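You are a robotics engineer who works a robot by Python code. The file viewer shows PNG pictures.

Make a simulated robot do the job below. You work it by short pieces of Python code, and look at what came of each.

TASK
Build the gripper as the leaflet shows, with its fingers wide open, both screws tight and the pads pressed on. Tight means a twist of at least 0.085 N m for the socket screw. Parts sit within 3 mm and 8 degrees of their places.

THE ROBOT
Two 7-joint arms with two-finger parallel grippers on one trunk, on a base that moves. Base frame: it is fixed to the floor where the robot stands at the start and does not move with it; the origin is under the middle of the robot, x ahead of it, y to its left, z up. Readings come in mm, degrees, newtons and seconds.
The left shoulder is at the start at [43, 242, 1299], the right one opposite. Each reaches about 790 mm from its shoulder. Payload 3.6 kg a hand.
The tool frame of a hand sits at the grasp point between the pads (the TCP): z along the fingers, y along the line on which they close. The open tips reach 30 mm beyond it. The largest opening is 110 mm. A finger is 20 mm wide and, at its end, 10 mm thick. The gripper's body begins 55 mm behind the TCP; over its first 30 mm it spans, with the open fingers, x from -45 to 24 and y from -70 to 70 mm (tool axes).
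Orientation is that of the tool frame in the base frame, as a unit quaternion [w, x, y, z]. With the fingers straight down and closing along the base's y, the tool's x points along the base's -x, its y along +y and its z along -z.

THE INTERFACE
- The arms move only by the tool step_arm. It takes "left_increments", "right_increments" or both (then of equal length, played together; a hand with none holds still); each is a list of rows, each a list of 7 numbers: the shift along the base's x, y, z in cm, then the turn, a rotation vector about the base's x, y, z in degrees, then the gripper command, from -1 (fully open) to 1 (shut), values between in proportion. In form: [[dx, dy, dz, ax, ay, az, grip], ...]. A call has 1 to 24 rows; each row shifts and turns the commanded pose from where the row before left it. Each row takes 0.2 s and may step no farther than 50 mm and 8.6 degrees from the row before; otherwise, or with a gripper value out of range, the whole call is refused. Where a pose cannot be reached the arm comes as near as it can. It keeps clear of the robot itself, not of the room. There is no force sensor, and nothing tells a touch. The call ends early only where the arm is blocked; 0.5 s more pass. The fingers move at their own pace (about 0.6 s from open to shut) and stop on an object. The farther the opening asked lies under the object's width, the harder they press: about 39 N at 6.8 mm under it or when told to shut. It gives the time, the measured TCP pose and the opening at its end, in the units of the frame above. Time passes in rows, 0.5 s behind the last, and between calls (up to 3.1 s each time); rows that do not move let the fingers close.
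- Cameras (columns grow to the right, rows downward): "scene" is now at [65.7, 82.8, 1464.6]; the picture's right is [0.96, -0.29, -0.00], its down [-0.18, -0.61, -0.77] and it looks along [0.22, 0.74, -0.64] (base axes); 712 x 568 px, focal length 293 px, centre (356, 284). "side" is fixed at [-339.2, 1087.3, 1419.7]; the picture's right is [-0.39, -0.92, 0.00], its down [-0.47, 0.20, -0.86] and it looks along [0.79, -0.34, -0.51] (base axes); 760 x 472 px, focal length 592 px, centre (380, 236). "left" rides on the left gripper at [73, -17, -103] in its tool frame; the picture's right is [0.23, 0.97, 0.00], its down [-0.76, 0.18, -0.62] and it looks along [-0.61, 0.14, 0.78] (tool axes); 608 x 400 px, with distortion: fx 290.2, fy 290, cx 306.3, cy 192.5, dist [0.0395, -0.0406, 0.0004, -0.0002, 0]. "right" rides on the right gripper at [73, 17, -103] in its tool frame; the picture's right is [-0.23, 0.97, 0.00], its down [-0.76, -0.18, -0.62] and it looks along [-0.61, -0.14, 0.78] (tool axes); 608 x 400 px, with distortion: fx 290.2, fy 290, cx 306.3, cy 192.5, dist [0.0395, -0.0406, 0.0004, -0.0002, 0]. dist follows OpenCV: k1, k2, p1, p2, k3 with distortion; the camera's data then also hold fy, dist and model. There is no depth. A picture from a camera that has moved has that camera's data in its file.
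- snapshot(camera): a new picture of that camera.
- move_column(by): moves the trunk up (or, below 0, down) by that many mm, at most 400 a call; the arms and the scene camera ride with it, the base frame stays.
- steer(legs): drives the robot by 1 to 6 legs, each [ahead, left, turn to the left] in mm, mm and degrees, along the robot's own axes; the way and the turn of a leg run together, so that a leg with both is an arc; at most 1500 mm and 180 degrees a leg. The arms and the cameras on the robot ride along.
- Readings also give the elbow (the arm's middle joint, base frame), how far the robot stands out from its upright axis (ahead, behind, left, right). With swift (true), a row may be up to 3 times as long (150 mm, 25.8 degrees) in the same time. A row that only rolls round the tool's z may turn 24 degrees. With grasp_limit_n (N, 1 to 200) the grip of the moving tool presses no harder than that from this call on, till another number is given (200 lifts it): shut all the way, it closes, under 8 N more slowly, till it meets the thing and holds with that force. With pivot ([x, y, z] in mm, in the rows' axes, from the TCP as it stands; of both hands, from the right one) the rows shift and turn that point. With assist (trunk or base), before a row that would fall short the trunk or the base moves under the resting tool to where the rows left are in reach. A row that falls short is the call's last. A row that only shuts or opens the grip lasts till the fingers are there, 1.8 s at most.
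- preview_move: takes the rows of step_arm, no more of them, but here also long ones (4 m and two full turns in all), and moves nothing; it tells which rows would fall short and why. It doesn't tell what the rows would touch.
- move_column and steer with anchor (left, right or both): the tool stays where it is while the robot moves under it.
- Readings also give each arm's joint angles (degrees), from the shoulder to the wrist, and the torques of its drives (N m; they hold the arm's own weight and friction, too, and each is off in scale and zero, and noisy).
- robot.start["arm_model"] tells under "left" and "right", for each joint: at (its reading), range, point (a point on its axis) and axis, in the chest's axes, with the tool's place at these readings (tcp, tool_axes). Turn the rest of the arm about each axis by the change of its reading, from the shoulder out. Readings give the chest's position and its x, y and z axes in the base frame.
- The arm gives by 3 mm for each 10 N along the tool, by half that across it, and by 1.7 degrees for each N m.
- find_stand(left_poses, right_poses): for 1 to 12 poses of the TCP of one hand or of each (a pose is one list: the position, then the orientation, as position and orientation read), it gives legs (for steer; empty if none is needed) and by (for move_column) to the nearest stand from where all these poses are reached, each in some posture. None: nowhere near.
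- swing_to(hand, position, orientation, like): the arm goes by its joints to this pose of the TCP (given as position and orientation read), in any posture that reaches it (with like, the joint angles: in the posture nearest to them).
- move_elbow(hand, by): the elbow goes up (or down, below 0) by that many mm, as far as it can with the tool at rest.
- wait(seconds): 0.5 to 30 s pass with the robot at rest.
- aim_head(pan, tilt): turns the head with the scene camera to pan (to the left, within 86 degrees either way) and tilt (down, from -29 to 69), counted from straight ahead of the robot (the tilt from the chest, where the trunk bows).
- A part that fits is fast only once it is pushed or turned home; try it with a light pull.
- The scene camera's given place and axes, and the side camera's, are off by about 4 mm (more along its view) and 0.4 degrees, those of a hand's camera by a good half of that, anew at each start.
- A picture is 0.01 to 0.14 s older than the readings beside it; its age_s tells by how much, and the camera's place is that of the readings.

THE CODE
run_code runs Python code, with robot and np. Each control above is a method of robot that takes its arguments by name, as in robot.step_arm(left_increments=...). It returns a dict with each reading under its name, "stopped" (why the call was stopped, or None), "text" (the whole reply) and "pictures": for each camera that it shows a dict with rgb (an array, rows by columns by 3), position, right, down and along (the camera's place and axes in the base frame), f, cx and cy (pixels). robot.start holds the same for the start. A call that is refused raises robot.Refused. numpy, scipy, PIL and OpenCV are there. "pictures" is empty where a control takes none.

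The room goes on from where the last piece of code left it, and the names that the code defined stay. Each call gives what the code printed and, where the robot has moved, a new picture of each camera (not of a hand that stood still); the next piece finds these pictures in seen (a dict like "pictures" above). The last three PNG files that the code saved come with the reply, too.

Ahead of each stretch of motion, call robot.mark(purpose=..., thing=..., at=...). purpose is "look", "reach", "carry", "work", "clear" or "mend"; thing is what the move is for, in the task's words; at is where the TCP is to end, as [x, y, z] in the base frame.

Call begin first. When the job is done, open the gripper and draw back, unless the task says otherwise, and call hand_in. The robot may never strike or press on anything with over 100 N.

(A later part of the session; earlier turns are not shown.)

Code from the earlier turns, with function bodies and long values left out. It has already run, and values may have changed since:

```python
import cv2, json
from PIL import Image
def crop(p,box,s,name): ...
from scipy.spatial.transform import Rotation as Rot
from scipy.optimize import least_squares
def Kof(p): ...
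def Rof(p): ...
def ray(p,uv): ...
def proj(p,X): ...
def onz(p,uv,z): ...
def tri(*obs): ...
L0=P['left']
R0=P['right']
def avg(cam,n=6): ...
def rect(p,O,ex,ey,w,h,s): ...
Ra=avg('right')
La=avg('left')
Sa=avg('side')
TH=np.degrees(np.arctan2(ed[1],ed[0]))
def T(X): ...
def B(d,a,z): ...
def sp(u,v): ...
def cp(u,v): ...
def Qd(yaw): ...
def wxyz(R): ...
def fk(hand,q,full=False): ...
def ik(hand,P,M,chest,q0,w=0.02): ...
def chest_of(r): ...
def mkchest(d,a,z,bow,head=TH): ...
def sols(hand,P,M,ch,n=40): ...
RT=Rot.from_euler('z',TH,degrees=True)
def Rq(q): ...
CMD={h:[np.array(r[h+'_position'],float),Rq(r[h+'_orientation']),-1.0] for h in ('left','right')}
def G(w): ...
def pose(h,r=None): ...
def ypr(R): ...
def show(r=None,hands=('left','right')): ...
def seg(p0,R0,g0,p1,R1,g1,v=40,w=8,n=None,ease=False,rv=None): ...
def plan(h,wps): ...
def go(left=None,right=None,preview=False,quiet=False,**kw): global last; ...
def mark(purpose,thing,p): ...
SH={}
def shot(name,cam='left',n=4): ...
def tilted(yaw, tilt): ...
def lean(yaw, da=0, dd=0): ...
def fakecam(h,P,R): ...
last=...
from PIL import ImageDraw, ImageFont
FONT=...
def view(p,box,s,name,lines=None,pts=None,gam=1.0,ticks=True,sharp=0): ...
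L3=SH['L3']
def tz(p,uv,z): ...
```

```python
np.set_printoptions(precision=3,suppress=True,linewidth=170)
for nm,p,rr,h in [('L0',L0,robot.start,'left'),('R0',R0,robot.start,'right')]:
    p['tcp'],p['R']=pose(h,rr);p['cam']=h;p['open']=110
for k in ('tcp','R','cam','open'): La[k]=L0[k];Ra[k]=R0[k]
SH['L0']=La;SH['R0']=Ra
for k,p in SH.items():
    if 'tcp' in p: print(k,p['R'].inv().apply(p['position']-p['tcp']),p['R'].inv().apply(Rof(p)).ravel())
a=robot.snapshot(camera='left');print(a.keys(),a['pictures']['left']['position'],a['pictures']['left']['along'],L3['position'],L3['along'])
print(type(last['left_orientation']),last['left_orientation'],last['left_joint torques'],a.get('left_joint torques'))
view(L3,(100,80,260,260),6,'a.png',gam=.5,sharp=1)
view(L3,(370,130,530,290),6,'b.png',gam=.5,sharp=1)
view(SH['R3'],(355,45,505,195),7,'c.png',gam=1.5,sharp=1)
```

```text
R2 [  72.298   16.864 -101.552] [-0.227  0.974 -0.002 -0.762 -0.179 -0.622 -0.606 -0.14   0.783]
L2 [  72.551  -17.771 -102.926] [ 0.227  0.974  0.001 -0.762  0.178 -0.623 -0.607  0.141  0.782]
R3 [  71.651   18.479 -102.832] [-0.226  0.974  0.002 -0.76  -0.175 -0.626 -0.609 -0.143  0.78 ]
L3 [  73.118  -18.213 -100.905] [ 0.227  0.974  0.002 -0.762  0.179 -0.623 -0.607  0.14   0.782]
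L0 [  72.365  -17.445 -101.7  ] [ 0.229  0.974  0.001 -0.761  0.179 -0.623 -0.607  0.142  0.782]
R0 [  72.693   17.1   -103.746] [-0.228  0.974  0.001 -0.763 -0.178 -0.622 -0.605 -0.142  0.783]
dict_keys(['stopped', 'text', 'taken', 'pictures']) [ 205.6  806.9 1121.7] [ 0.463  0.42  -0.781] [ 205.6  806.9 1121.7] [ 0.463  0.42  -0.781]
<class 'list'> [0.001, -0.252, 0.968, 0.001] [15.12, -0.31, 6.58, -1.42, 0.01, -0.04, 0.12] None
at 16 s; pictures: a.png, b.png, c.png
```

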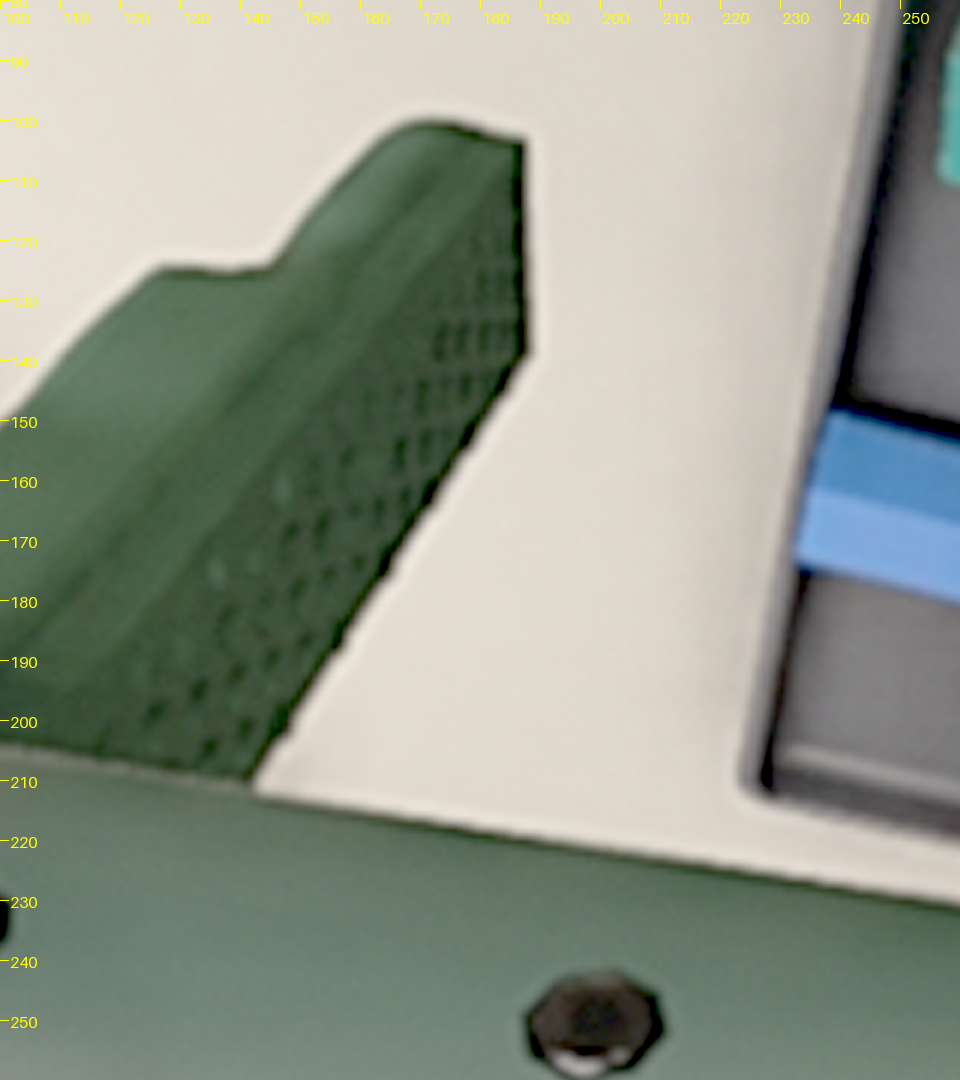

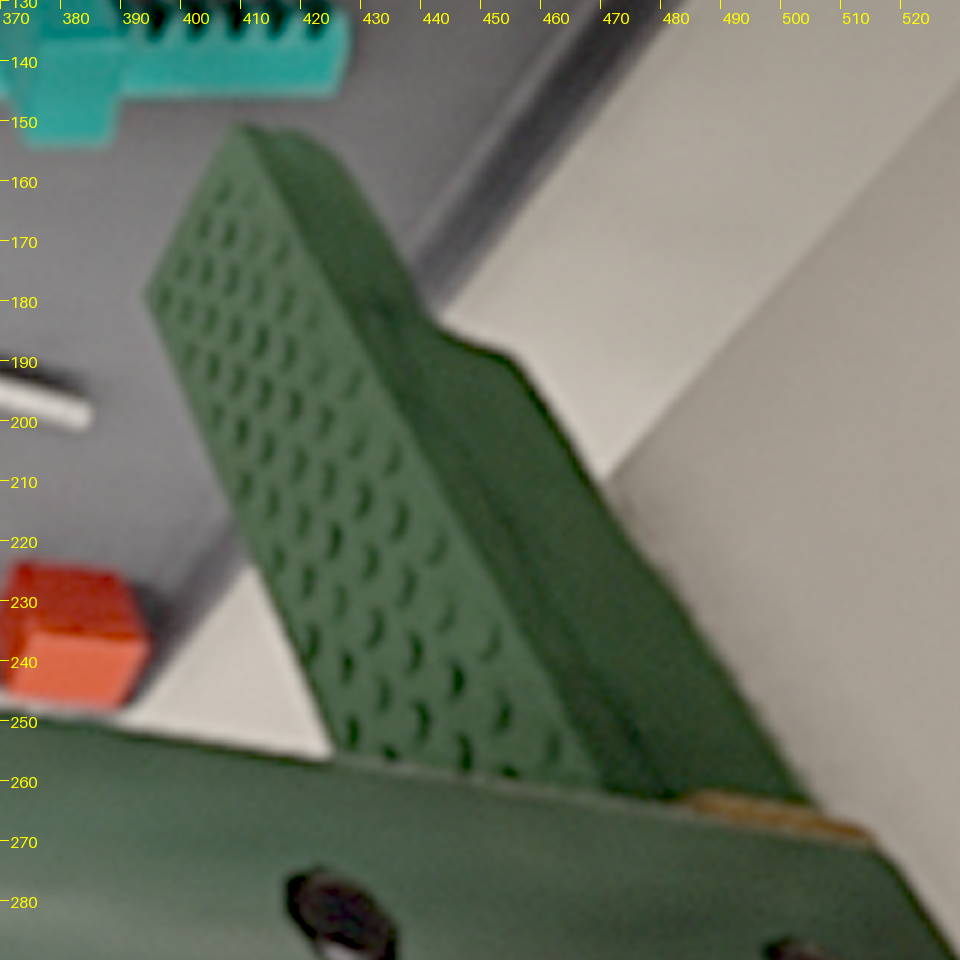

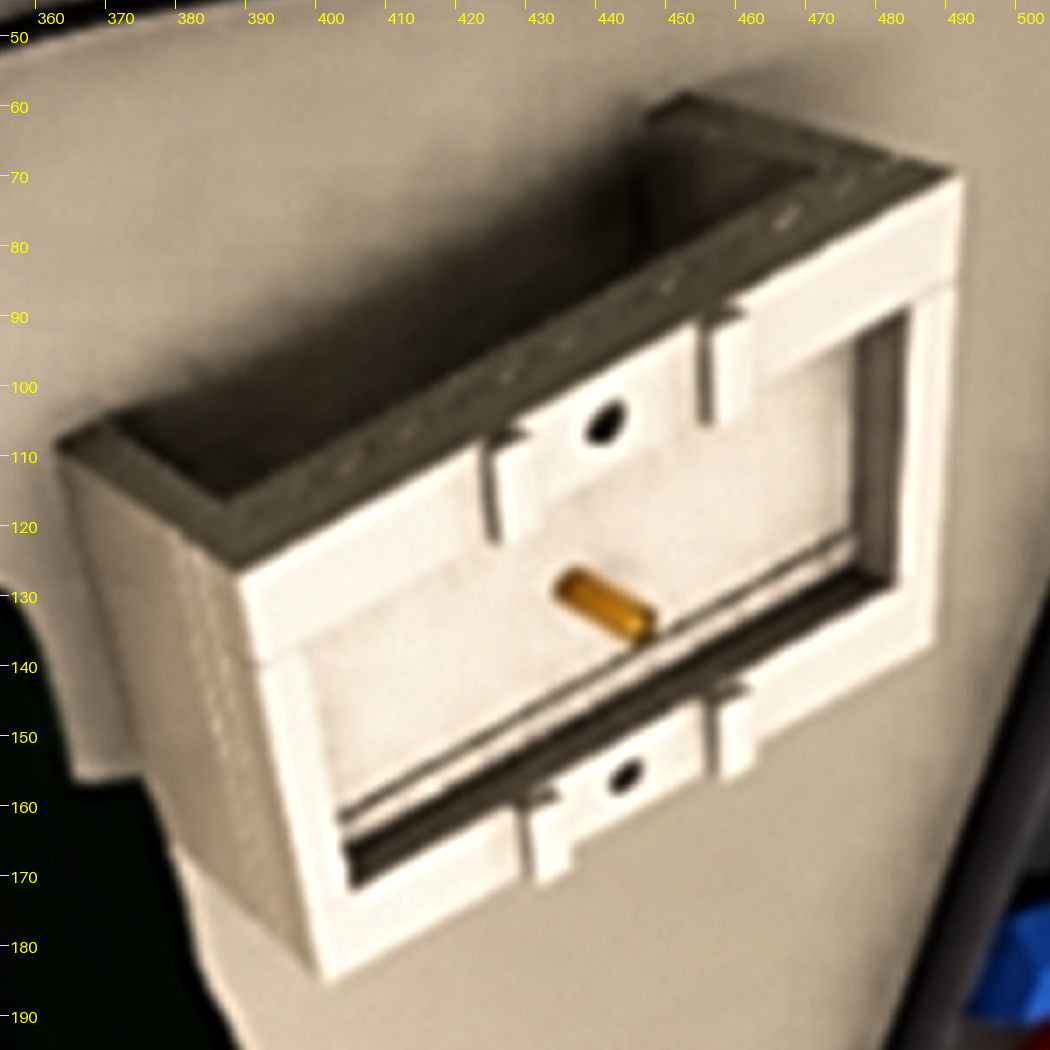

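```python
from scipy.ndimage import map_coordinates
MT=RT.as_matrix()      # table -> base
def orth(M): U,_,V=np.linalg.svd(np.array(M,float));return U@V
NOM={'left':(np.array([72.7,-17.2,-102.6]),orth([[.227,.974,0],[-.762,.178,-.623],[-.607,.141,.782]])),
     'right':(np.array([72.7,17.2,-102.6]),orth([[-.227,.974,0],[-.762,-.178,-.623],[-.607,-.141,.782]]))}
def toolpose(p):  # in table frame, from the camera's given pose
    c,Mc=NOM[p['cam']];Rt=MT.T@Rof(p).T@Mc
    return T(p['position'])-Rt@c,Rt
PAR={}
def pv(P,k,names): return np.array([P.get(k+'.'+n,0.) for n in names])
XYZ=('x','y','z');RXYZ=('rx','ry','rz')
def rv(v): return Rot.from_rotvec(np.radians(v)).as_matrix()
_cc={}
def campose(P,name):
    p=SH[name];key=(name,id(p))
    if key not in _cc:
        _cc[key]=toolpose(p) if p['cam'] in NOM else (T(p['position']),MT.T@Rof(p).T)
    t,Rt=_cc[key];cam=p['cam']
    if cam in NOM:
        t=t+pv(P,name,XYZ);Rt=rv(pv(P,name,RXYZ))@Rt
        c,Mc=NOM[cam];c=c+pv(P,cam,XYZ);Mc=rv(pv(P,cam,RXYZ))@Mc
        return t+Rt@c,Mc@Rt.T,t,Rt
    Mc=rv(pv(P,cam,RXYZ))@Rt.T
    return t+Rt@pv(P,cam,XYZ)+pv(P,name,XYZ),Mc@rv(pv(P,name,RXYZ)).T,None,None
def pj(P,name,X,cp=None):
    p=SH[name];C,M=(cp or campose(P,name))[:2];c=(np.atleast_2d(X)-C)@M.T
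    x=c[:,0]/c[:,2];y=c[:,1]/c[:,2];d=p.get('dist')
    if d is not None:
        r2=x*x+y*y;k=1+d[0]*r2+d[1]*r2*r2
        x,y=x*k+2*d[2]*x*y+d[3]*(r2+2*x*x),y*k+d[2]*(r2+2*y*y)+2*d[3]*x*y
    s=1+P.get(p['cam']+'.f',0)/100
    return np.c_[x*p['f']*s+p['cx']+P.get(p['cam']+'.cx',0),y*p.get('fy',p['f'])*s+p['cy']+P.get(p['cam']+'.cy',0)]
def unpj(name,uv,P=None):
    P=P or PAR;p=SH[name];C,M=campose(P,name)[:2];s=1+P.get(p['cam']+'.f',0)/100
    uv=(np.array(uv,float).reshape(-1,2)-[p['cx']+P.get(p['cam']+'.cx',0),p['cy']+P.get(p['cam']+'.cy',0)])/s+[p['cx'],p['cy']]
    n=cv2.undistortPoints(uv.reshape(-1,1,2),Kof(p),p.get('dist')).reshape(-1,2)
    v=np.c_[n,np.ones(len(n))]@M;return C,v/np.linalg.norm(v,axis=1,keepdims=True)
def atz(name,uv,z):
    C,v=unpj(name,uv);return (C+v*((z-C[2])/v[:,2])[:,None]).squeeze()
def tri2(*obs):
    A=np.zeros((3,3));b=np.zeros(3)
    for n,uv in obs:
        C,v=unpj(n,uv);M=np.eye(3)-np.outer(v[0],v[0]);A+=M;b+=M@C
    X=np.linalg.solve(A,b);return X,[np.round(pj(PAR,n,X)[0]-uv,1).tolist() for n,uv in obs]
# --- models: return (edges Nx2x3, prisms [(poly,z0,z1)])
def rectp(u0,u1,v0,v1): return np.array([[u0,v0],[u1,v0],[u1,v1],[u0,v1]],float)
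def circ(u,v,r,n=24,ph=0): t=np.radians(ph)+np.arange(n)*2*np.pi/n;return np.c_[u+r*np.cos(t),v+r*np.sin(t)]
def loop(poly,z): q=np.c_[poly,np.full(len(poly),z)];return np.stack([q,np.roll(q,-1,0)],1)
def verts(poly,z0,z1): return np.stack([np.c_[poly,np.full(len(poly),z0)],np.c_[poly,np.full(len(poly),z1)]],1)
def E(*pairs): return np.array(pairs,float).reshape(-1,2,3)
def m_rack(P,op=None):
    pu,pw,H,ub,ur,L,hb=pv(P,'rack',('pu','pw','H','ub','ur','L','hb'))
    post=rectp(-pu,pu,-pw,pw);bar=rectp(ur,ub,-pw,L);link=rectp(pu,ur,-pw,pw)
    e=[loop(post,H),verts(post[[0,3]],3,H),verts(post[[1,2]],hb+1,H),
       E([[ub,-pw,hb],[ub,L,hb]],[[ub,L,hb],[ur,L,hb]],[[ub,-pw,hb],[pu,-pw,hb]],[[-pu,-pw,0],[-pu,pw,0]])]
    return np.concatenate(e),[(post,0,H),(bar,0,hb),(link,0,hb)]
def m_house(P,op=None):
    U,V,u,v,dep,hu,hr,l0,l1,lh,Ht=pv(P,'house',('U','V','u','v','dep','hu','hr','l0','l1','lh','H'))
    e=[E([[-U,-V,0],[U,-V,0]],[[-U,V,0],[U,V,0]])]
    for s in(1,-1):
        for t in (1,-1):
            e.append(E([[s*U,t*(l1+2),0],[s*U,t*V,0]],[[s*u,t*(l1+2),0],[s*u,t*v,0]],[[s*U,t*V,0],[s*U,t*V,-Ht+6]]))
        e.append(E([[s*U,-l0+3,0],[s*U,l0-3,0]],[[s*u,-l0+3,0],[s*u,l0-3,0]],[[-u,s*v,0],[u,s*v,0]]))
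        e.append(loop(circ(s*hu,0,hr,12),0))
    pr=[(rectp(-U,-u,-V,V),-Ht,0),(rectp(u,U,-V,V),-Ht,0),(rectp(-u,u,v,V),-Ht,0),(rectp(-u,u,-V,-v),-Ht,0)]
    pr+=[(rectp(*sorted((s*u,s*U)),*sorted((t*l0,t*l1))),0,lh) for s in(1,-1) for t in(1,-1)]
    return np.concatenate(e),pr
def m_cover(P,op=None):
    U,V,hu,hr,R,th=pv(P,'cover',('U','V','hu','hr','R','th'))
    o=rectp(-U,U,-V,V)
    return np.concatenate([loop(o,0),loop(circ(0,0,R,24),0),loop(circ(hu,0,hr,12),0),loop(circ(-hu,0,hr,12),0)]),[(o,-th,0)]
def m_pad(P,op=None):
    U,V,H=pv(P,'pad',('U','V','H'));o=rectp(-U,U,-V,V)
    return np.concatenate([loop(o,0),verts(o,-H+3,0)]),[(o,-H,0)]
def m_drv(P,op=None):  # z along the axis, tip at z=0, handle above
    r,s,L=pv(P,'drv',('r','s','L'));o=circ(0,0,r,6)
    return np.concatenate([loop(o,s),loop(o,L),verts(o,s,L)]),[(o,s,L)]
def m_fing(P,op):
    w,zt,o=pv(P,'fing',('w','zt','o'));y=op/2+o;e=[]
    for s in(1,-1): e.append(E([[w,s*y,zt],[-w,s*y,zt]],[[-w,s*y,zt],[-w,s*y,-12]]))
    return np.concatenate(e),[(rectp(-w,w,y,y+10),-60,zt),(rectp(-w,w,-y-10,-y),-60,zt)]
OBJ={}  # name -> (model, parent): parent None = table, 'left'/'right' = held, or another object
def objpose(P,o,cp=None):
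    par=OBJ[o][1];R=rv([P.get(o+'.rx',0),P.get(o+'.ry',0),0])@rv([0,0,P.get(o+'.rz',0)]);t=pv(P,o,XYZ)
    if len(OBJ[o])>2: R=OBJ[o][2]@R
    if par is None: return t,R
    if par in NOM:
        F=np.diag([-1.,1,-1]) if OBJ[o][0] is not m_fing else np.eye(3)   # held frames: like the table's at yaw 0
        return cp[2]+cp[3]@F@t,cp[3]@F@R
    t0,R0=objpose(P,par,cp);return t0+R0@t,R0@R
def hits(C,X,prisms,t,R,eps=0.6):
    c=R.T@(C-t);x=(X-t)@R;d=c-x;n=np.linalg.norm(d,axis=1,keepdims=True);d=d/n;occ=np.zeros(len(X),bool)
    for poly,z0,z1 in prisms:
        ed_=np.roll(poly,-1,0)-poly;nn=np.c_[ed_[:,1],-ed_[:,0]];nn/=np.linalg.norm(nn,axis=1,keepdims=True)
        N=np.r_[np.c_[nn,np.zeros(len(nn))],[[0,0,1],[0,0,-1]]];off=np.r_[(nn*poly).sum(1),z1,-z0]-0.03
        num=off-x@N.T;den=d@N.T
        with np.errstate(divide='ignore',invalid='ignore'): tt=num/den
        lo=np.max(np.where(den<0,tt,-1e9),1);hi=np.min(np.where(den>0,tt,1e9),1)
        occ|=(np.maximum(lo,eps*0.1)<np.minimum(hi,n[:,0]))
    return occ
def handprisms(op):
    y=op/2
    return [(rectp(-11,11,y-.3,y+11),-60,31),(rectp(-11,11,-y-11,-y+.3),-60,31),(rectp(-12,12,y,y+18),-60,10),(rectp(-12,12,-y-18,-y),-60,10),(rectp(-45,27,-75,75),-85,-53)]
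def samples(P,name,o,objs,step=2.5):
    cp=campose(P,name);op=SH[name].get('open',110);e,pr=OBJ[o][0](P,op);t,R=objpose(P,o,cp)
    W=e@R.T+t;a=pj(P,name,W[:,0],cp);b=pj(P,name,W[:,1],cp);ln=np.linalg.norm(b-a,axis=1);I=[];F=[]
    for i,l in enumerate(ln):
        if l>900: continue
        if l<6: I.append(i);F.append(.5)
        else:
            k=max(1,int((l-4)/step));F+=list((2+(np.arange(k)+.5)*(l-4)/k)/l);I+=[i]*k
    I=np.array(I,int);F=np.array(F);X=W[I,0]+F[:,None]*(W[I,1]-W[I,0]);uv=pj(P,name,X,cp)
    tg=(b-a)[I];tg/=np.linalg.norm(tg,axis=1,keepdims=True)+1e-9
    h,w=SH[name]['rgb'].shape[:2];ok=(uv[:,0]>5)&(uv[:,0]<w-5)&(uv[:,1]>4)&(uv[:,1]<h-5)&(((X-cp[0])@cp[1][2])>20)
    for o2 in objs:
        t2,R2=objpose(P,o2,cp)
        if OBJ[o2][0] is m_fing and o2!=o: continue
        ok&=~hits(cp[0],X,OBJ[o2][0](P,op)[1],t2,R2)
    if cp[2] is not None: ok&=~hits(cp[0],X,handprisms(op) if OBJ[o][0] is not m_fing else handprisms(op)[-1:],cp[2],cp[3])
    for bx in SH[name].get('mask',[]): ok&=~((uv[:,0]>bx[0])&(uv[:,0]<bx[2])&(uv[:,1]>bx[1])&(uv[:,1]<bx[3]))
    return I[ok],F[ok],uv[ok],tg[ok]
GAM=1.0
def search(name,uv,tg,rad):
    p=SH[name]
    if p.get('_g')!=GAM: p['_f']=cv2.GaussianBlur((255*(p['rgb']/255.)**GAM).astype('f4'),(0,0),0.5);p['_g']=GAM
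    nr=np.c_[-tg[:,1],tg[:,0]];s=np.arange(-rad-.75,rad+.76,.25)
    pr=0
    for k in(-1,0,1):
        q=uv[:,None]+s[None,:,None]*nr[:,None]+k*.8*tg[:,None]
        pr=pr+cv2.remap(p['_f'],q[...,0].astype('f4'),q[...,1].astype('f4'),cv2.INTER_CUBIC)/3
    g=np.linalg.norm(pr[:,4:]-pr[:,:-4],axis=2);s=s[2:-2]
    pk=(g[:,1:-1]>=g[:,:-2])&(g[:,1:-1]>g[:,2:]);sc=np.where(pk,g[:,1:-1]*np.exp(-.5*(s[1:-1]/(rad*.7))**2),0)
    j=sc.argmax(1)+1;i=np.arange(len(uv));a,b,c=g[i,j-1],g[i,j],g[i,j+1]
    off=s[j]+.25*np.clip(.5*(a-c)/(a-2*b+c-1e-9),-1,1)
    return off,np.where(sc.max(1)>0,b,0),nr
def fit(VO,free,rads=(4,2.5,1.5),pts=(),thr=7,verbose=True,P0=None):
    # VO: view -> objects ; free: name -> (prior sigma[, prior mean])
    names=list(free);P=PAR if P0 is None else P0
    mean=np.array([free[k][1] if isinstance(free[k],tuple) else P.get(k,0.) for k in names]);sig=np.array([free[k][0] if isinstance(free[k],tuple) else free[k] for k in names])
    for rad in rads:
        obs=[]
        for n,objs in VO.items():
            for o in objs:
                if o[0]=='~': continue
                I,F,uv,tg=samples(P,n,o,[x.lstrip('~') for x in objs])
                if len(I)==0: continue
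                off,g,nr=search(n,uv,tg,rad);k=g>thr
                if k.sum(): obs.append((n,o,I[k],F[k],(uv+off[:,None]*nr)[k],nr[k],np.clip(g[k]/25,0.2,1)))
        def res(x,parts=False):
            Q=dict(P);Q.update(zip(names,x));out=[];cps={};ms={}
            for n,o,I,F,uv,nr,w in obs:
                if n not in cps: cps[n]=campose(Q,n)
                cp=cps[n];key=(OBJ[o][0],SH[n].get('open') if OBJ[o][0] is m_fing else 0)
                if key not in ms: ms[key]=OBJ[o][0](Q,SH[n].get('open',110))[0]
                e=ms[key];t,R=objpose(Q,o,cp);X=(e[I,0]+F[:,None]*(e[I,1]-e[I,0]))@R.T+t
                out.append(((pj(Q,n,X,cp)-uv)*nr).sum(1))
            if parts: return out
            c=max(.3,rad/5)
            out=[np.sign(r)*np.sqrt(np.log1p((r/c)**2))*c*ob[-1]/0.5 for r,ob in zip(out,obs)]
            for n,o,X,uv,sg in pts:
                cp=campose(Q,n);t,R=objpose(Q,o,cp);out.append((pj(Q,n,R@(X(Q) if callable(X) else np.array(X,float))+t,cp)[0]-uv)/sg)
            return np.concatenate(out+[(x-mean)/sig])
        x=np.array([P.get(k,0.) for k in names]);x0=x.copy()
        s=least_squares(lambda dx:res(x0+dx),np.zeros(len(x)),diff_step=None,x_scale=1.,max_nfev=12,ftol=1e-4);x=x0+s.x
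        P.update(zip(names,x))
    sd=np.sqrt(np.diag(np.linalg.inv(s.jac.T@s.jac)))
    if verbose:
        print(' '.join(f"{ob[0]}/{ob[1]}:{len(r)}:{1.48*np.median(abs(r)):.2f}" for r,ob in zip(res(x,True),obs)))
        grp={}
        for k,v,e in zip(names,x,sd): grp.setdefault(k.split('.')[0],[]).append(f"{k.split('.')[1]}={v:.2f}({e:.2f})")
        for k,v in grp.items(): print(' ',k,' '.join(v))
    return s.cost
def FR(o,names,sig,mean=None): return {o+'.'+n:(sig if mean is None else (sig,mean)) for n in (names.split() if isinstance(names,str) else names)}
def setp(o,**kw): PAR.update({o+'.'+k:float(v) for k,v in kw.items()})
def over(name,objs,s=None,file='a.png',box=None,gam=.7,extra=None,sharp=.7,m=12,pts=None):
    L=[];U=[]
    for o in objs:
        if o[0]=='~': continue
        I,F,uv,tg=samples(PAR,name,o,[x.lstrip('~') for x in objs]);U.append(uv)
        L+=[np.array([a-t*.8,a+t*.8]) for a,t in zip(uv,tg)]
    if box is None: U=np.concatenate(U);box=(*(U.min(0)-m),*(U.max(0)+m))
    s=s or min(1400/(box[2]-box[0]),1100/(box[3]-box[1]),14)
    return view(SH[name],box,s,file,lines=L+(extra or []),gam=gam,sharp=sharp,pts=pts)
setp('rack',pu=8,pw=6,H=51,ub=24,ur=14,L=54,hb=10)
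setp('house',U=40,V=56,u=24.3,v=48,dep=12,hu=32,hr=2.5,l0=13.5,l1=19.5,lh=3,H=50)
setp('cover',U=40,V=13,hu=32,hr=2.8,R=7.3,th=5);setp('pad',U=11.5,V=9.5,H=24);setp('drv',r=14,s=76,L=168);setp('fing',w=10,zt=30,o=0)
OBJ.update(r1=(m_rack,None),r2=(m_rack,None),hs=(m_house,None),cv=(m_cover,None),p1=(m_pad,None),p2=(m_pad,None),fl=(m_fing,'left'),fr=(m_fing,'right'))
setp('r1',x=605.3,y=647.3,z=863,rz=9.5);setp('r2',x=612.3,y=745.4,z=863,rz=18.3)
Sa['cam']='side';SH['S0']=Sa
print(tri2(('R2',(272.3,201.3)),('R3',(441.5,105.2))),tri2(('R2',(301.6,236.3)),('R3',(444.2,155.8))),tri2(('R2',(287.5,222.3)),('R3',(446,134.3))),tri2(('R2',(288.2,213.8)),('R3',(436.7,128.5))))
print(tri2(('R2',(313.5,175.7)),('R3',(492.5,69.5))),tri2(('R2',(228,214.5)),('R3',(388.5,126.5))),tri2(('R2',(267,254.5)),('R3',(401.3,185.8))),tri2(('R2',(346,224)),('R3',(488.3,137))))
print('cover',atz('L3',[(392,54.4),(475.8,11),(432.6,33),(376.5,43.5),(387.3,74.8),(490.2,22.7)],873))
print('pads',atz('L3',[(275.7,199),(288.7,210),(274,220.7),(261.3,210.2),(375.3,235.3),(394.8,237.3),(389,247.8),(370.5,246)],887))
print('fing',pj(PAR,'L3',[campose(PAR,'L3')[2]+campose(PAR,'L3')[3]@np.array(x) for x in [(10,-55,30),(-10,-55,30),(10,55,30),(-10,55,30)]]))
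print(toolpose(SH['L3']))
```

```text
Traceback (most recent call last):
  File "code17", line 187, in <module>
    setp('cover',U=40,V=13,hu=32,hr=2.8,R=7.3,th=5);setp('pad',U=11.5,V=9.5,H=24);setp('drv',r=14,s=76,L=168);setp('fing',w=10,zt=30,o=0)
                                                                                                              ~~~~^^^^^^^^^^^^^^^^^^^^^^^
TypeError: setp() got multiple values for argument 'o'
at 16 s; pictures: none, as the robot has not moved
```

```python
def setp(_o,**kw): PAR.update({_o+'.'+k:float(v) for k,v in kw.items()})
setp('fing',w=10,zt=30,o=0)
OBJ.update(r1=(m_rack,None),r2=(m_rack,None),hs=(m_house,None),cv=(m_cover,None),p1=(m_pad,None),p2=(m_pad,None),fl=(m_fing,'left'),fr=(m_fing,'right'))
setp('r1',x=605.3,y=647.3,z=863,rz=9.5);setp('r2',x=612.3,y=745.4,z=863,rz=18.3)
Sa['cam']='side';SH['S0']=Sa
np.set_printoptions(precision=2,suppress=True,linewidth=170)
for a,b in [((272.3,201.3),(441.5,105.2)),((301.6,236.3),(444.2,155.8)),((287.5,222.3),(446,134.3)),((288.2,213.8),(436.7,128.5)),((313.5,175.7),(492.5,69.5)),((228,214.5),(388.5,126.5)),((267,254.5),(401.3,185.8)),((346,224),(488.3,137))]:
    print(tri2(('R2',a),('R3',b)))
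print('cover',atz('L3',[(392,54.4),(475.8,11),(432.6,33),(376.5,43.5),(387.3,74.8),(490.2,22.7)],873))
print('pads',atz('L3',[(275.7,199),(288.7,210),(274,220.7),(261.3,210.2),(375.3,235.3),(394.8,237.3),(389,247.8),(370.5,246)],887))
print('fing',pj(PAR,'L3',[campose(PAR,'L3')[2]+campose(PAR,'L3')[3]@np.array(x) for x in [(10,-55,30),(-10,-55,30),(10,55,30),(-10,55,30)]]))
print(toolpose(SH['L3']))
over('L3',['r1','r2','fl'])
```

```text
(array([520.07, 465.36, 910.29]), [[0.2, 0.7], [-0.3, -0.8]])
(array([581.65, 483.91, 910.14]), [[0.2, 0.8], [-0.4, -0.8]])
(array([550.94, 474.62, 914.63]), [[0.3, 0.9], [-0.4, -1.0]])
(array([550.74, 474.81, 900.49]), [[0.2, 0.8], [-0.4, -0.9]])
(array([496.43, 516.47, 910.44]), [[0.3, 0.9], [-0.3, -1.0]])
(array([528.86, 409.96, 908.92]), [[0.2, 0.7], [-0.3, -0.8]])
(array([605.04, 432.77, 910.44]), [[0.2, 1.0], [-0.5, -1.1]])
(array([572.73, 539.53, 910.65]), [[0.3, 1.1], [-0.5, -1.1]])
cover [[554.9  733.19 873.  ]
 [509.63 776.99 873.  ]
 [532.04 755.12 873.  ]
 [551.61 718.01 873.  ]
 [569.96 737.08 873.  ]
 [512.53 792.04 873.  ]]
pads [[716.63 680.62 887.  ]
 [727.44 697.92 887.  ]
 [748.11 686.65 887.  ]
 [736.93 669.65 887.  ]
 [734.32 805.23 887.  ]
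 [730.24 828.43 887.  ]
 [749.09 830.86 887.  ]
 [753.15 808.15 887.  ]]
fing [[197.04 103.55]
 [197.19 140.82]
 [414.   150.29]
 [397.83 180.48]]
(array([ 590.71,  674.1 , 1019.29]), array([[-1.  , -0.09,  0.  ],
       [-0.09,  1.  , -0.  ],
       [-0.  , -0.  , -1.  ]]))
at 16 s; pictures: a.png
```

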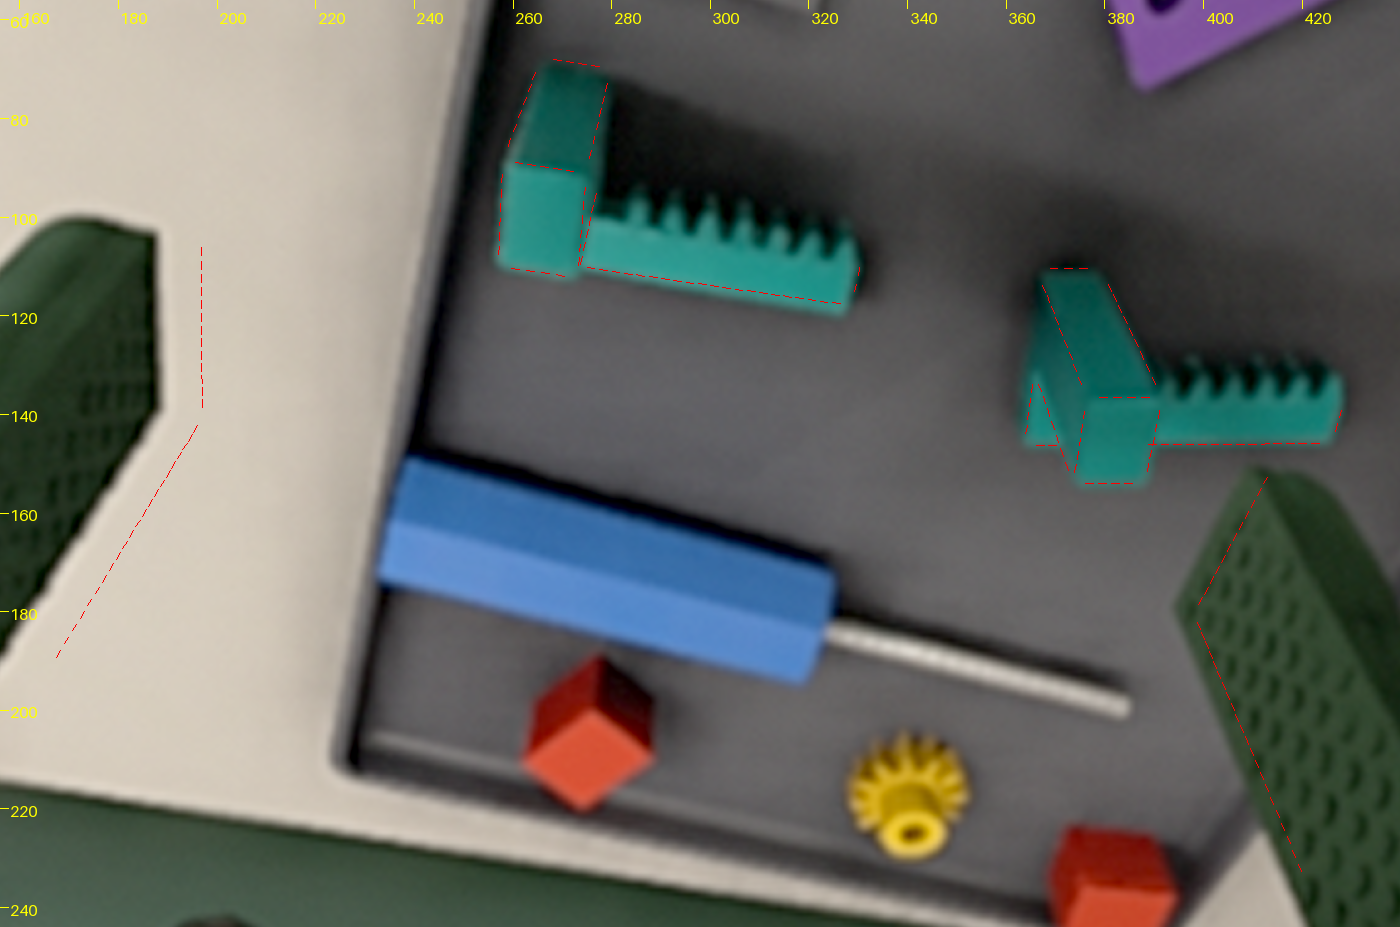

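```python
setp('left',y=3.3,z=1.5)
setp('r1',y=650.5,x=605.5,z=861.5);setp('r2',y=748.7,x=612.3,z=861.5)
setp('cv',x=532,y=758.4,z=871.5,rz=-44)
setp('p1',x=732.3,y=687,z=885.5,rz=-28.5);setp('p2',x=741.7,y=821.4,z=885.5,rz=99);setp('hs',x=550.8,y=474.7,z=910.2,rz=16.8)
fit({'L3':['fl']},{**FR('left',XYZ,2.5,0),**FR('left',RXYZ,.25,0),**FR('fing','w zt o',.3)},rads=(6,3,1.5))
print(pj(PAR,'R2',[campose(PAR,'R2')[2]+campose(PAR,'R2')[3]@np.array(x) for x in [(10,-55,30),(-10,-55,30),(10,55,30),(-10,55,30)]]))
fit({'R2':['hs']},{**FR('hs','x y z rz',3),**FR('house','U V u v hu hr',2)})
over('R2',['hs','fr'],file='a.png',gam=1.3)
over('R3',['hs','fr'],file='b.png',gam=1.3)
over('L3',['r1','r2','cv','p1','p2','fl'],file='c.png')
```

```text
L3/fl:69:0.14
  left x=-0.98(0.64) y=3.02(0.53) z=1.37(0.79) rx=0.08(0.20) ry=-0.14(0.19) rz=-0.20(0.08)
  fing w=9.99(0.30) zt=29.98(0.30) o=0.08(0.28)
[[198.55 150.27]
 [214.74 180.48]
 [415.5  103.58]
 [415.36 140.84]]
R2/hs:101:0.16
  hs x=550.20(1.84) y=474.64(0.64) z=909.33(2.04) rz=17.01(0.18)
  house U=39.66(0.57) V=55.80(0.49) u=24.00(0.59) v=48.22(0.46) hu=31.50(0.60) hr=2.49(0.22)
at 16 s; pictures: a.png, b.png, c.png
```

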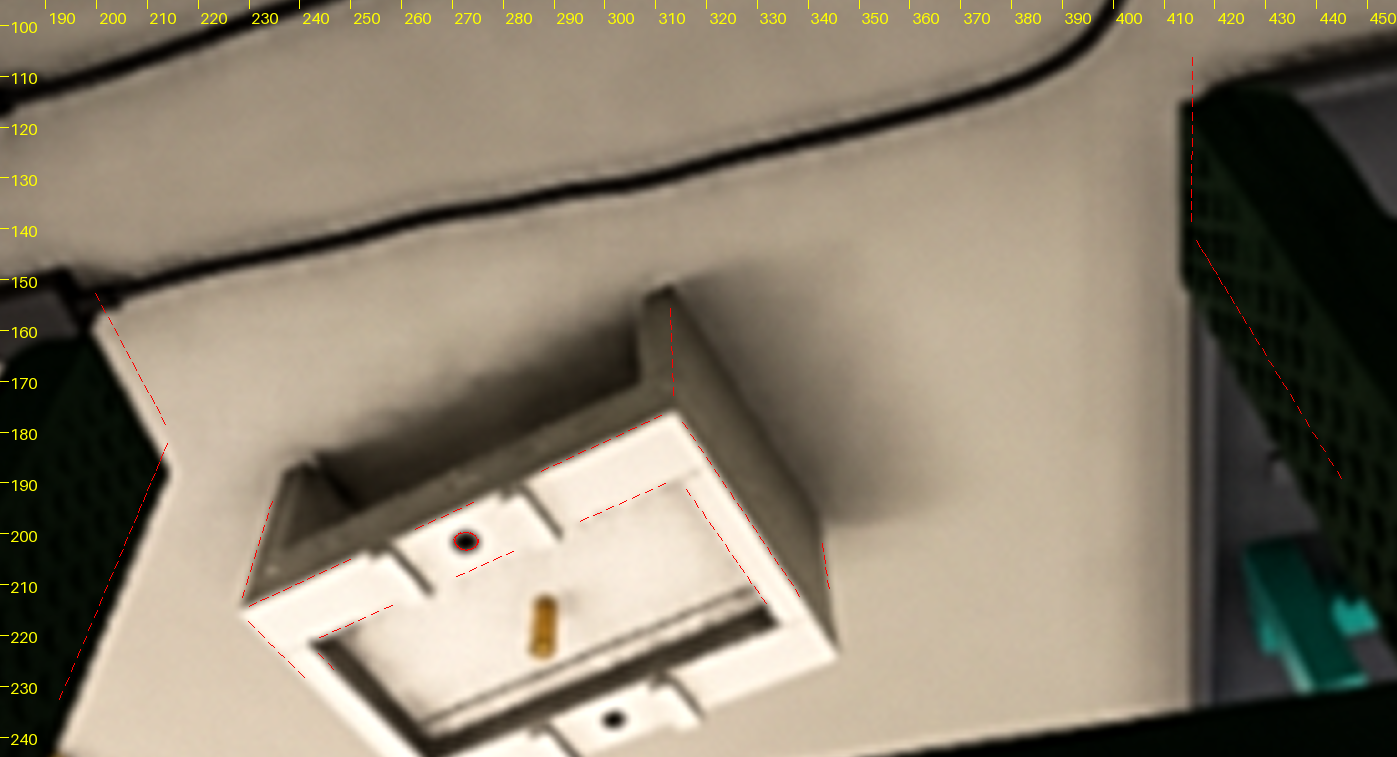

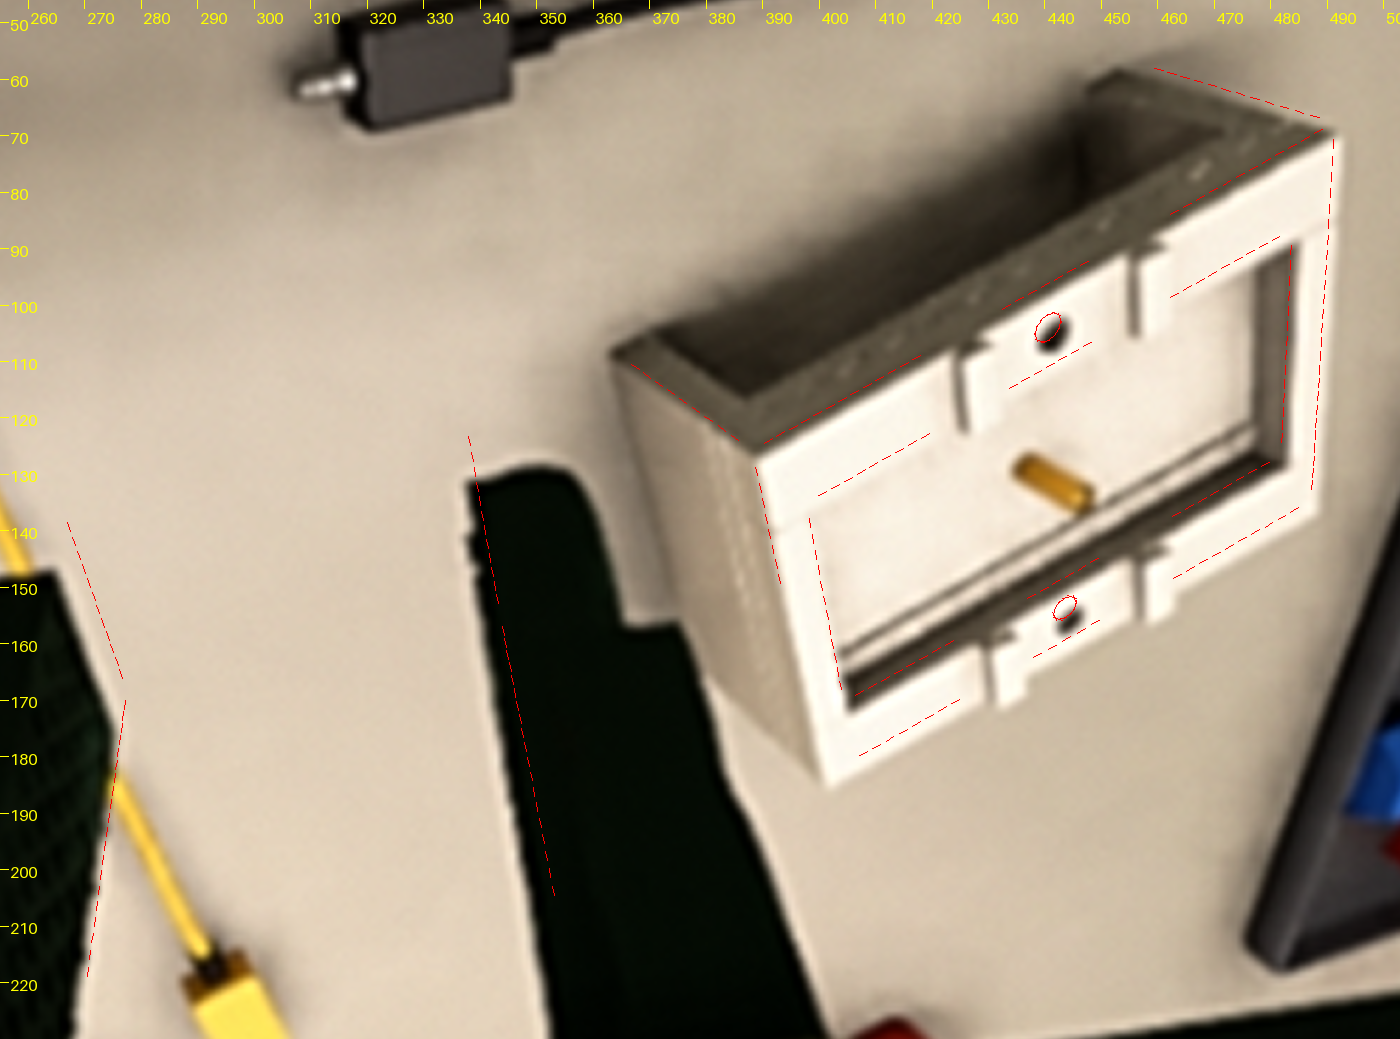

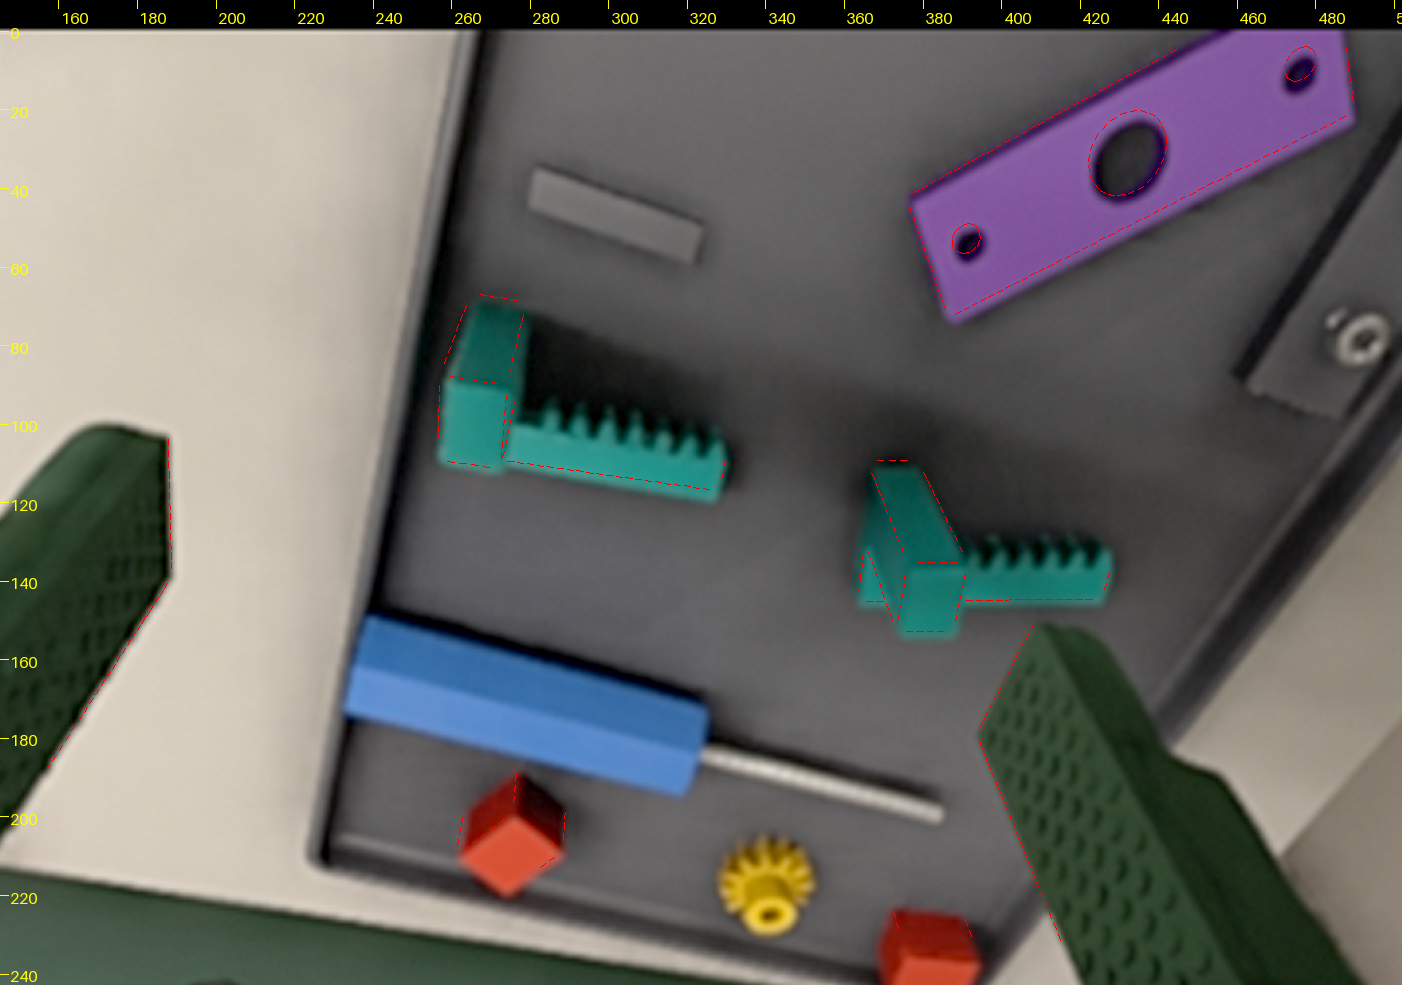

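```python
def handprisms(op):
    y=op/2
    return [(rectp(-11,11,y-.3,y+11),-60,31),(rectp(-11,11,-y-11,-y+.3),-60,31),(rectp(-11,11,y,y+17),-60,10),(rectp(-11,11,-y-17,-y),-60,10),(rectp(-45,22,-75,75),-85,-55)]
setp('right',x=2.5,z=3.5,y=.5)
fit({'R2':['fr'],'R3':['fr']},{**FR('right',XYZ,2.5,0),**FR('right',RXYZ,.25,0)},rads=(6,3,1.5))
for n in ('r1','r2','cv','p1','p2'): PAR[n+'.x']+=1.3
X=[tri2(('R2',a),('R3',b))[0] for a,b in [((272.3,201.3),(441.5,105.2)),((301.6,236.3),(444.2,155.8))]];print(X)
setp('hs',x=np.mean(X,0)[0],y=np.mean(X,0)[1],z=np.mean(X,0)[2])
import time
SH['C3']['cam']='scene'
base=dict(PAR)
for GAM in (1.0,2.2):
    PAR.update(base);t0=time.time()
    free={**FR('left',XYZ,2.5,0),**FR('left',RXYZ,.25,0),**FR('right',XYZ,2.5,0),**FR('right',RXYZ,.25,0),**FR('fing','w zt o',.3)}
    for o in('hs','r1','r2','cv','p1','p2'): free.update(FR(o,'x y z rz',5))
    free.update({**FR('house','U V u v hu hr',2),**FR('rack','pu pw H ub L hb',3),**FR('cover','U V hu hr R',2),**FR('pad','U V',2)})
    for v in ('R2','R3','L2','L3'): free.update({**FR(v,XYZ,.5,0),**FR(v,RXYZ,.1,0)})
    fit({'L3':['r1','r2','cv','p1','p2','fl'],'R2':['hs','fr','cv'],'R3':['hs','fr','r1','r2','p1','p2']},free,rads=(4,2.5,1.5));print(time.time()-t0)
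over('R3',['hs','r1','r2','p1','p2'],file='b.png',gam=1.)
over('L3',['r1','r2','cv','p1','p2'],file='c.png')
```

```text
R2/fr:67:0.15 R3/fr:31:1.47
  right x=3.48(0.41) y=2.44(0.53) z=1.72(0.33) rx=0.01(0.21) ry=0.29(0.19) rz=-0.02(0.09)
[array([516.34, 466.16, 908.72]), array([577.94, 484.5 , 908.44])]
L3/r1:65:0.15 L3/r2:56:0.14 L3/cv:143:0.09 L3/p1:27:0.27 L3/p2:19:0.24 L3/fl:67:0.15 R2/hs:183:0.16 R2/fr:66:0.11 R2/cv:113:0.18 R3/hs:222:0.14 R3/fr:32:0.27 R3/r1:49:0.29 R3/r2:46:0.45 R3/p1:19:0.48 R3/p2:14:0.36
  left x=-0.18(0.46) y=2.93(0.45) z=-0.56(0.48) rx=-0.06(0.16) ry=-0.13(0.15) rz=-0.21(0.07)
  right x=4.59(0.42) y=2.53(0.25) z=-0.11(0.46) rx=-0.01(0.11) ry=0.24(0.09) rz=-0.02(0.06)
  fing w=10.05(0.29) zt=29.97(0.29) o=0.82(0.11)
  hs x=546.54(0.56) y=475.52(0.37) z=910.14(0.68) rz=16.75(0.12)
  r1 x=604.70(0.64) y=651.07(0.48) z=863.19(1.09) rz=7.43(0.37)
  r2 x=612.19(0.75) y=749.55(0.73) z=862.64(1.23) rz=18.32(0.40)
  cv x=531.68(0.69) y=760.34(0.70) z=870.71(0.96) rz=-44.20(0.15)
  p1 x=733.89(1.10) y=687.84(0.72) z=883.94(0.98) rz=-30.68(1.30)
  p2 x=745.73(1.46) y=825.09(1.38) z=882.69(1.31) rz=98.81(2.49)
  house U=40.09(0.12) V=56.00(0.13) u=24.05(0.14) v=48.34(0.15) hu=32.02(0.17) hr=2.59(0.11)
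  rack pu=7.87(0.11) pw=6.11(0.11) H=50.81(0.74) ub=24.15(0.36) L=54.21(0.37) hb=9.20(0.81)
  cover U=40.00(0.16) V=13.12(0.06) hu=31.97(0.14) hr=3.03(0.08) R=7.20(0.08)
  pad U=11.66(0.19) V=9.66(0.19)
  R2 x=0.61(0.38) y=-0.06(0.44) z=0.54(0.41) rx=-0.03(0.08) ry=-0.09(0.09) rz=0.00(0.08)
  R3 x=-0.33(0.42) y=-0.10(0.47) z=-0.36(0.43) rx=-0.01(0.08) ry=0.10(0.08) rz=0.01(0.08)
  L2 x=0.00(0.50) y=-0.00(0.50) z=-0.00(0.50) rx=-0.00(0.10) ry=-0.00(0.10) rz=-0.00(0.10)
  L3 x=-0.25(0.43) y=0.08(0.44) z=-0.17(0.45) rx=-0.00(0.09) ry=0.03(0.10) rz=-0.01(0.09)
11.357483863830566
L3/r1:47:0.09 L3/r2:32:0.19 L3/cv:142:0.08 L3/p1:21:0.09 L3/p2:18:0.14 L3/fl:52:0.11 R2/hs:185:0.10 R2/fr:64:0.09 R2/cv:115:0.09 R3/hs:228:0.11 R3/fr:32:0.21 R3/r1:38:0.21 R3/r2:31:0.25 R3/p1:19:0.42 R3/p2:12:0.31
  left x=-0.06(0.47) y=2.73(0.48) z=-0.54(0.65) rx=-0.03(0.17) ry=-0.17(0.17) rz=-0.15(0.12)
  right x=4.93(0.42) y=2.50(0.25) z=-0.34(0.46) rx=0.04(0.11) ry=0.22(0.09) rz=-0.02(0.08)
  fing w=10.07(0.29) zt=29.99(0.29) o=0.64(0.11)
  hs x=546.23(0.58) y=475.31(0.39) z=910.77(0.69) rz=16.80(0.12)
  r1 x=604.95(0.68) y=651.27(0.52) z=862.86(1.86) rz=7.50(0.54)
  r2 x=612.28(0.88) y=749.75(0.93) z=862.38(1.94) rz=18.40(0.79)
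  cv x=531.75(0.72) y=760.20(0.76) z=870.95(1.00) rz=-44.18(0.17)
  p1 x=733.86(1.20) y=687.80(0.74) z=884.49(1.02) rz=-29.46(1.74)
  p2 x=744.74(1.65) y=824.37(1.48) z=884.26(1.40) rz=99.65(2.65)
  house U=39.88(0.12) V=55.85(0.13) u=24.50(0.12) v=48.55(0.13) hu=32.01(0.17) hr=3.05(0.10)
  rack pu=7.78(0.17) pw=5.92(0.21) H=51.34(1.78) ub=23.73(0.44) L=53.56(0.51) hb=9.91(1.79)
  cover U=39.71(0.17) V=12.77(0.07) hu=31.94(0.15) hr=3.46(0.08) R=7.63(0.07)
  pad U=11.19(0.20) V=9.34(0.18)
  R2 x=0.49(0.38) y=-0.25(0.44) z=0.41(0.42) rx=-0.04(0.08) ry=-0.10(0.09) rz=-0.02(0.08)
  R3 x=-0.38(0.42) y=-0.01(0.47) z=-0.43(0.43) rx=-0.00(0.08) ry=0.08(0.08) rz=0.04(0.08)
  L2 x=-0.00(0.50) y=-0.00(0.50) z=0.00(0.50) rx=0.00(0.10) ry=0.00(0.10) rz=0.00(0.10)
  L3 x=-0.07(0.45) y=0.18(0.45) z=0.00(0.47) rx=0.01(0.10) ry=0.03(0.10) rz=0.00(0.09)
9.083220481872559
at 16 s; pictures: b.png, c.png
```

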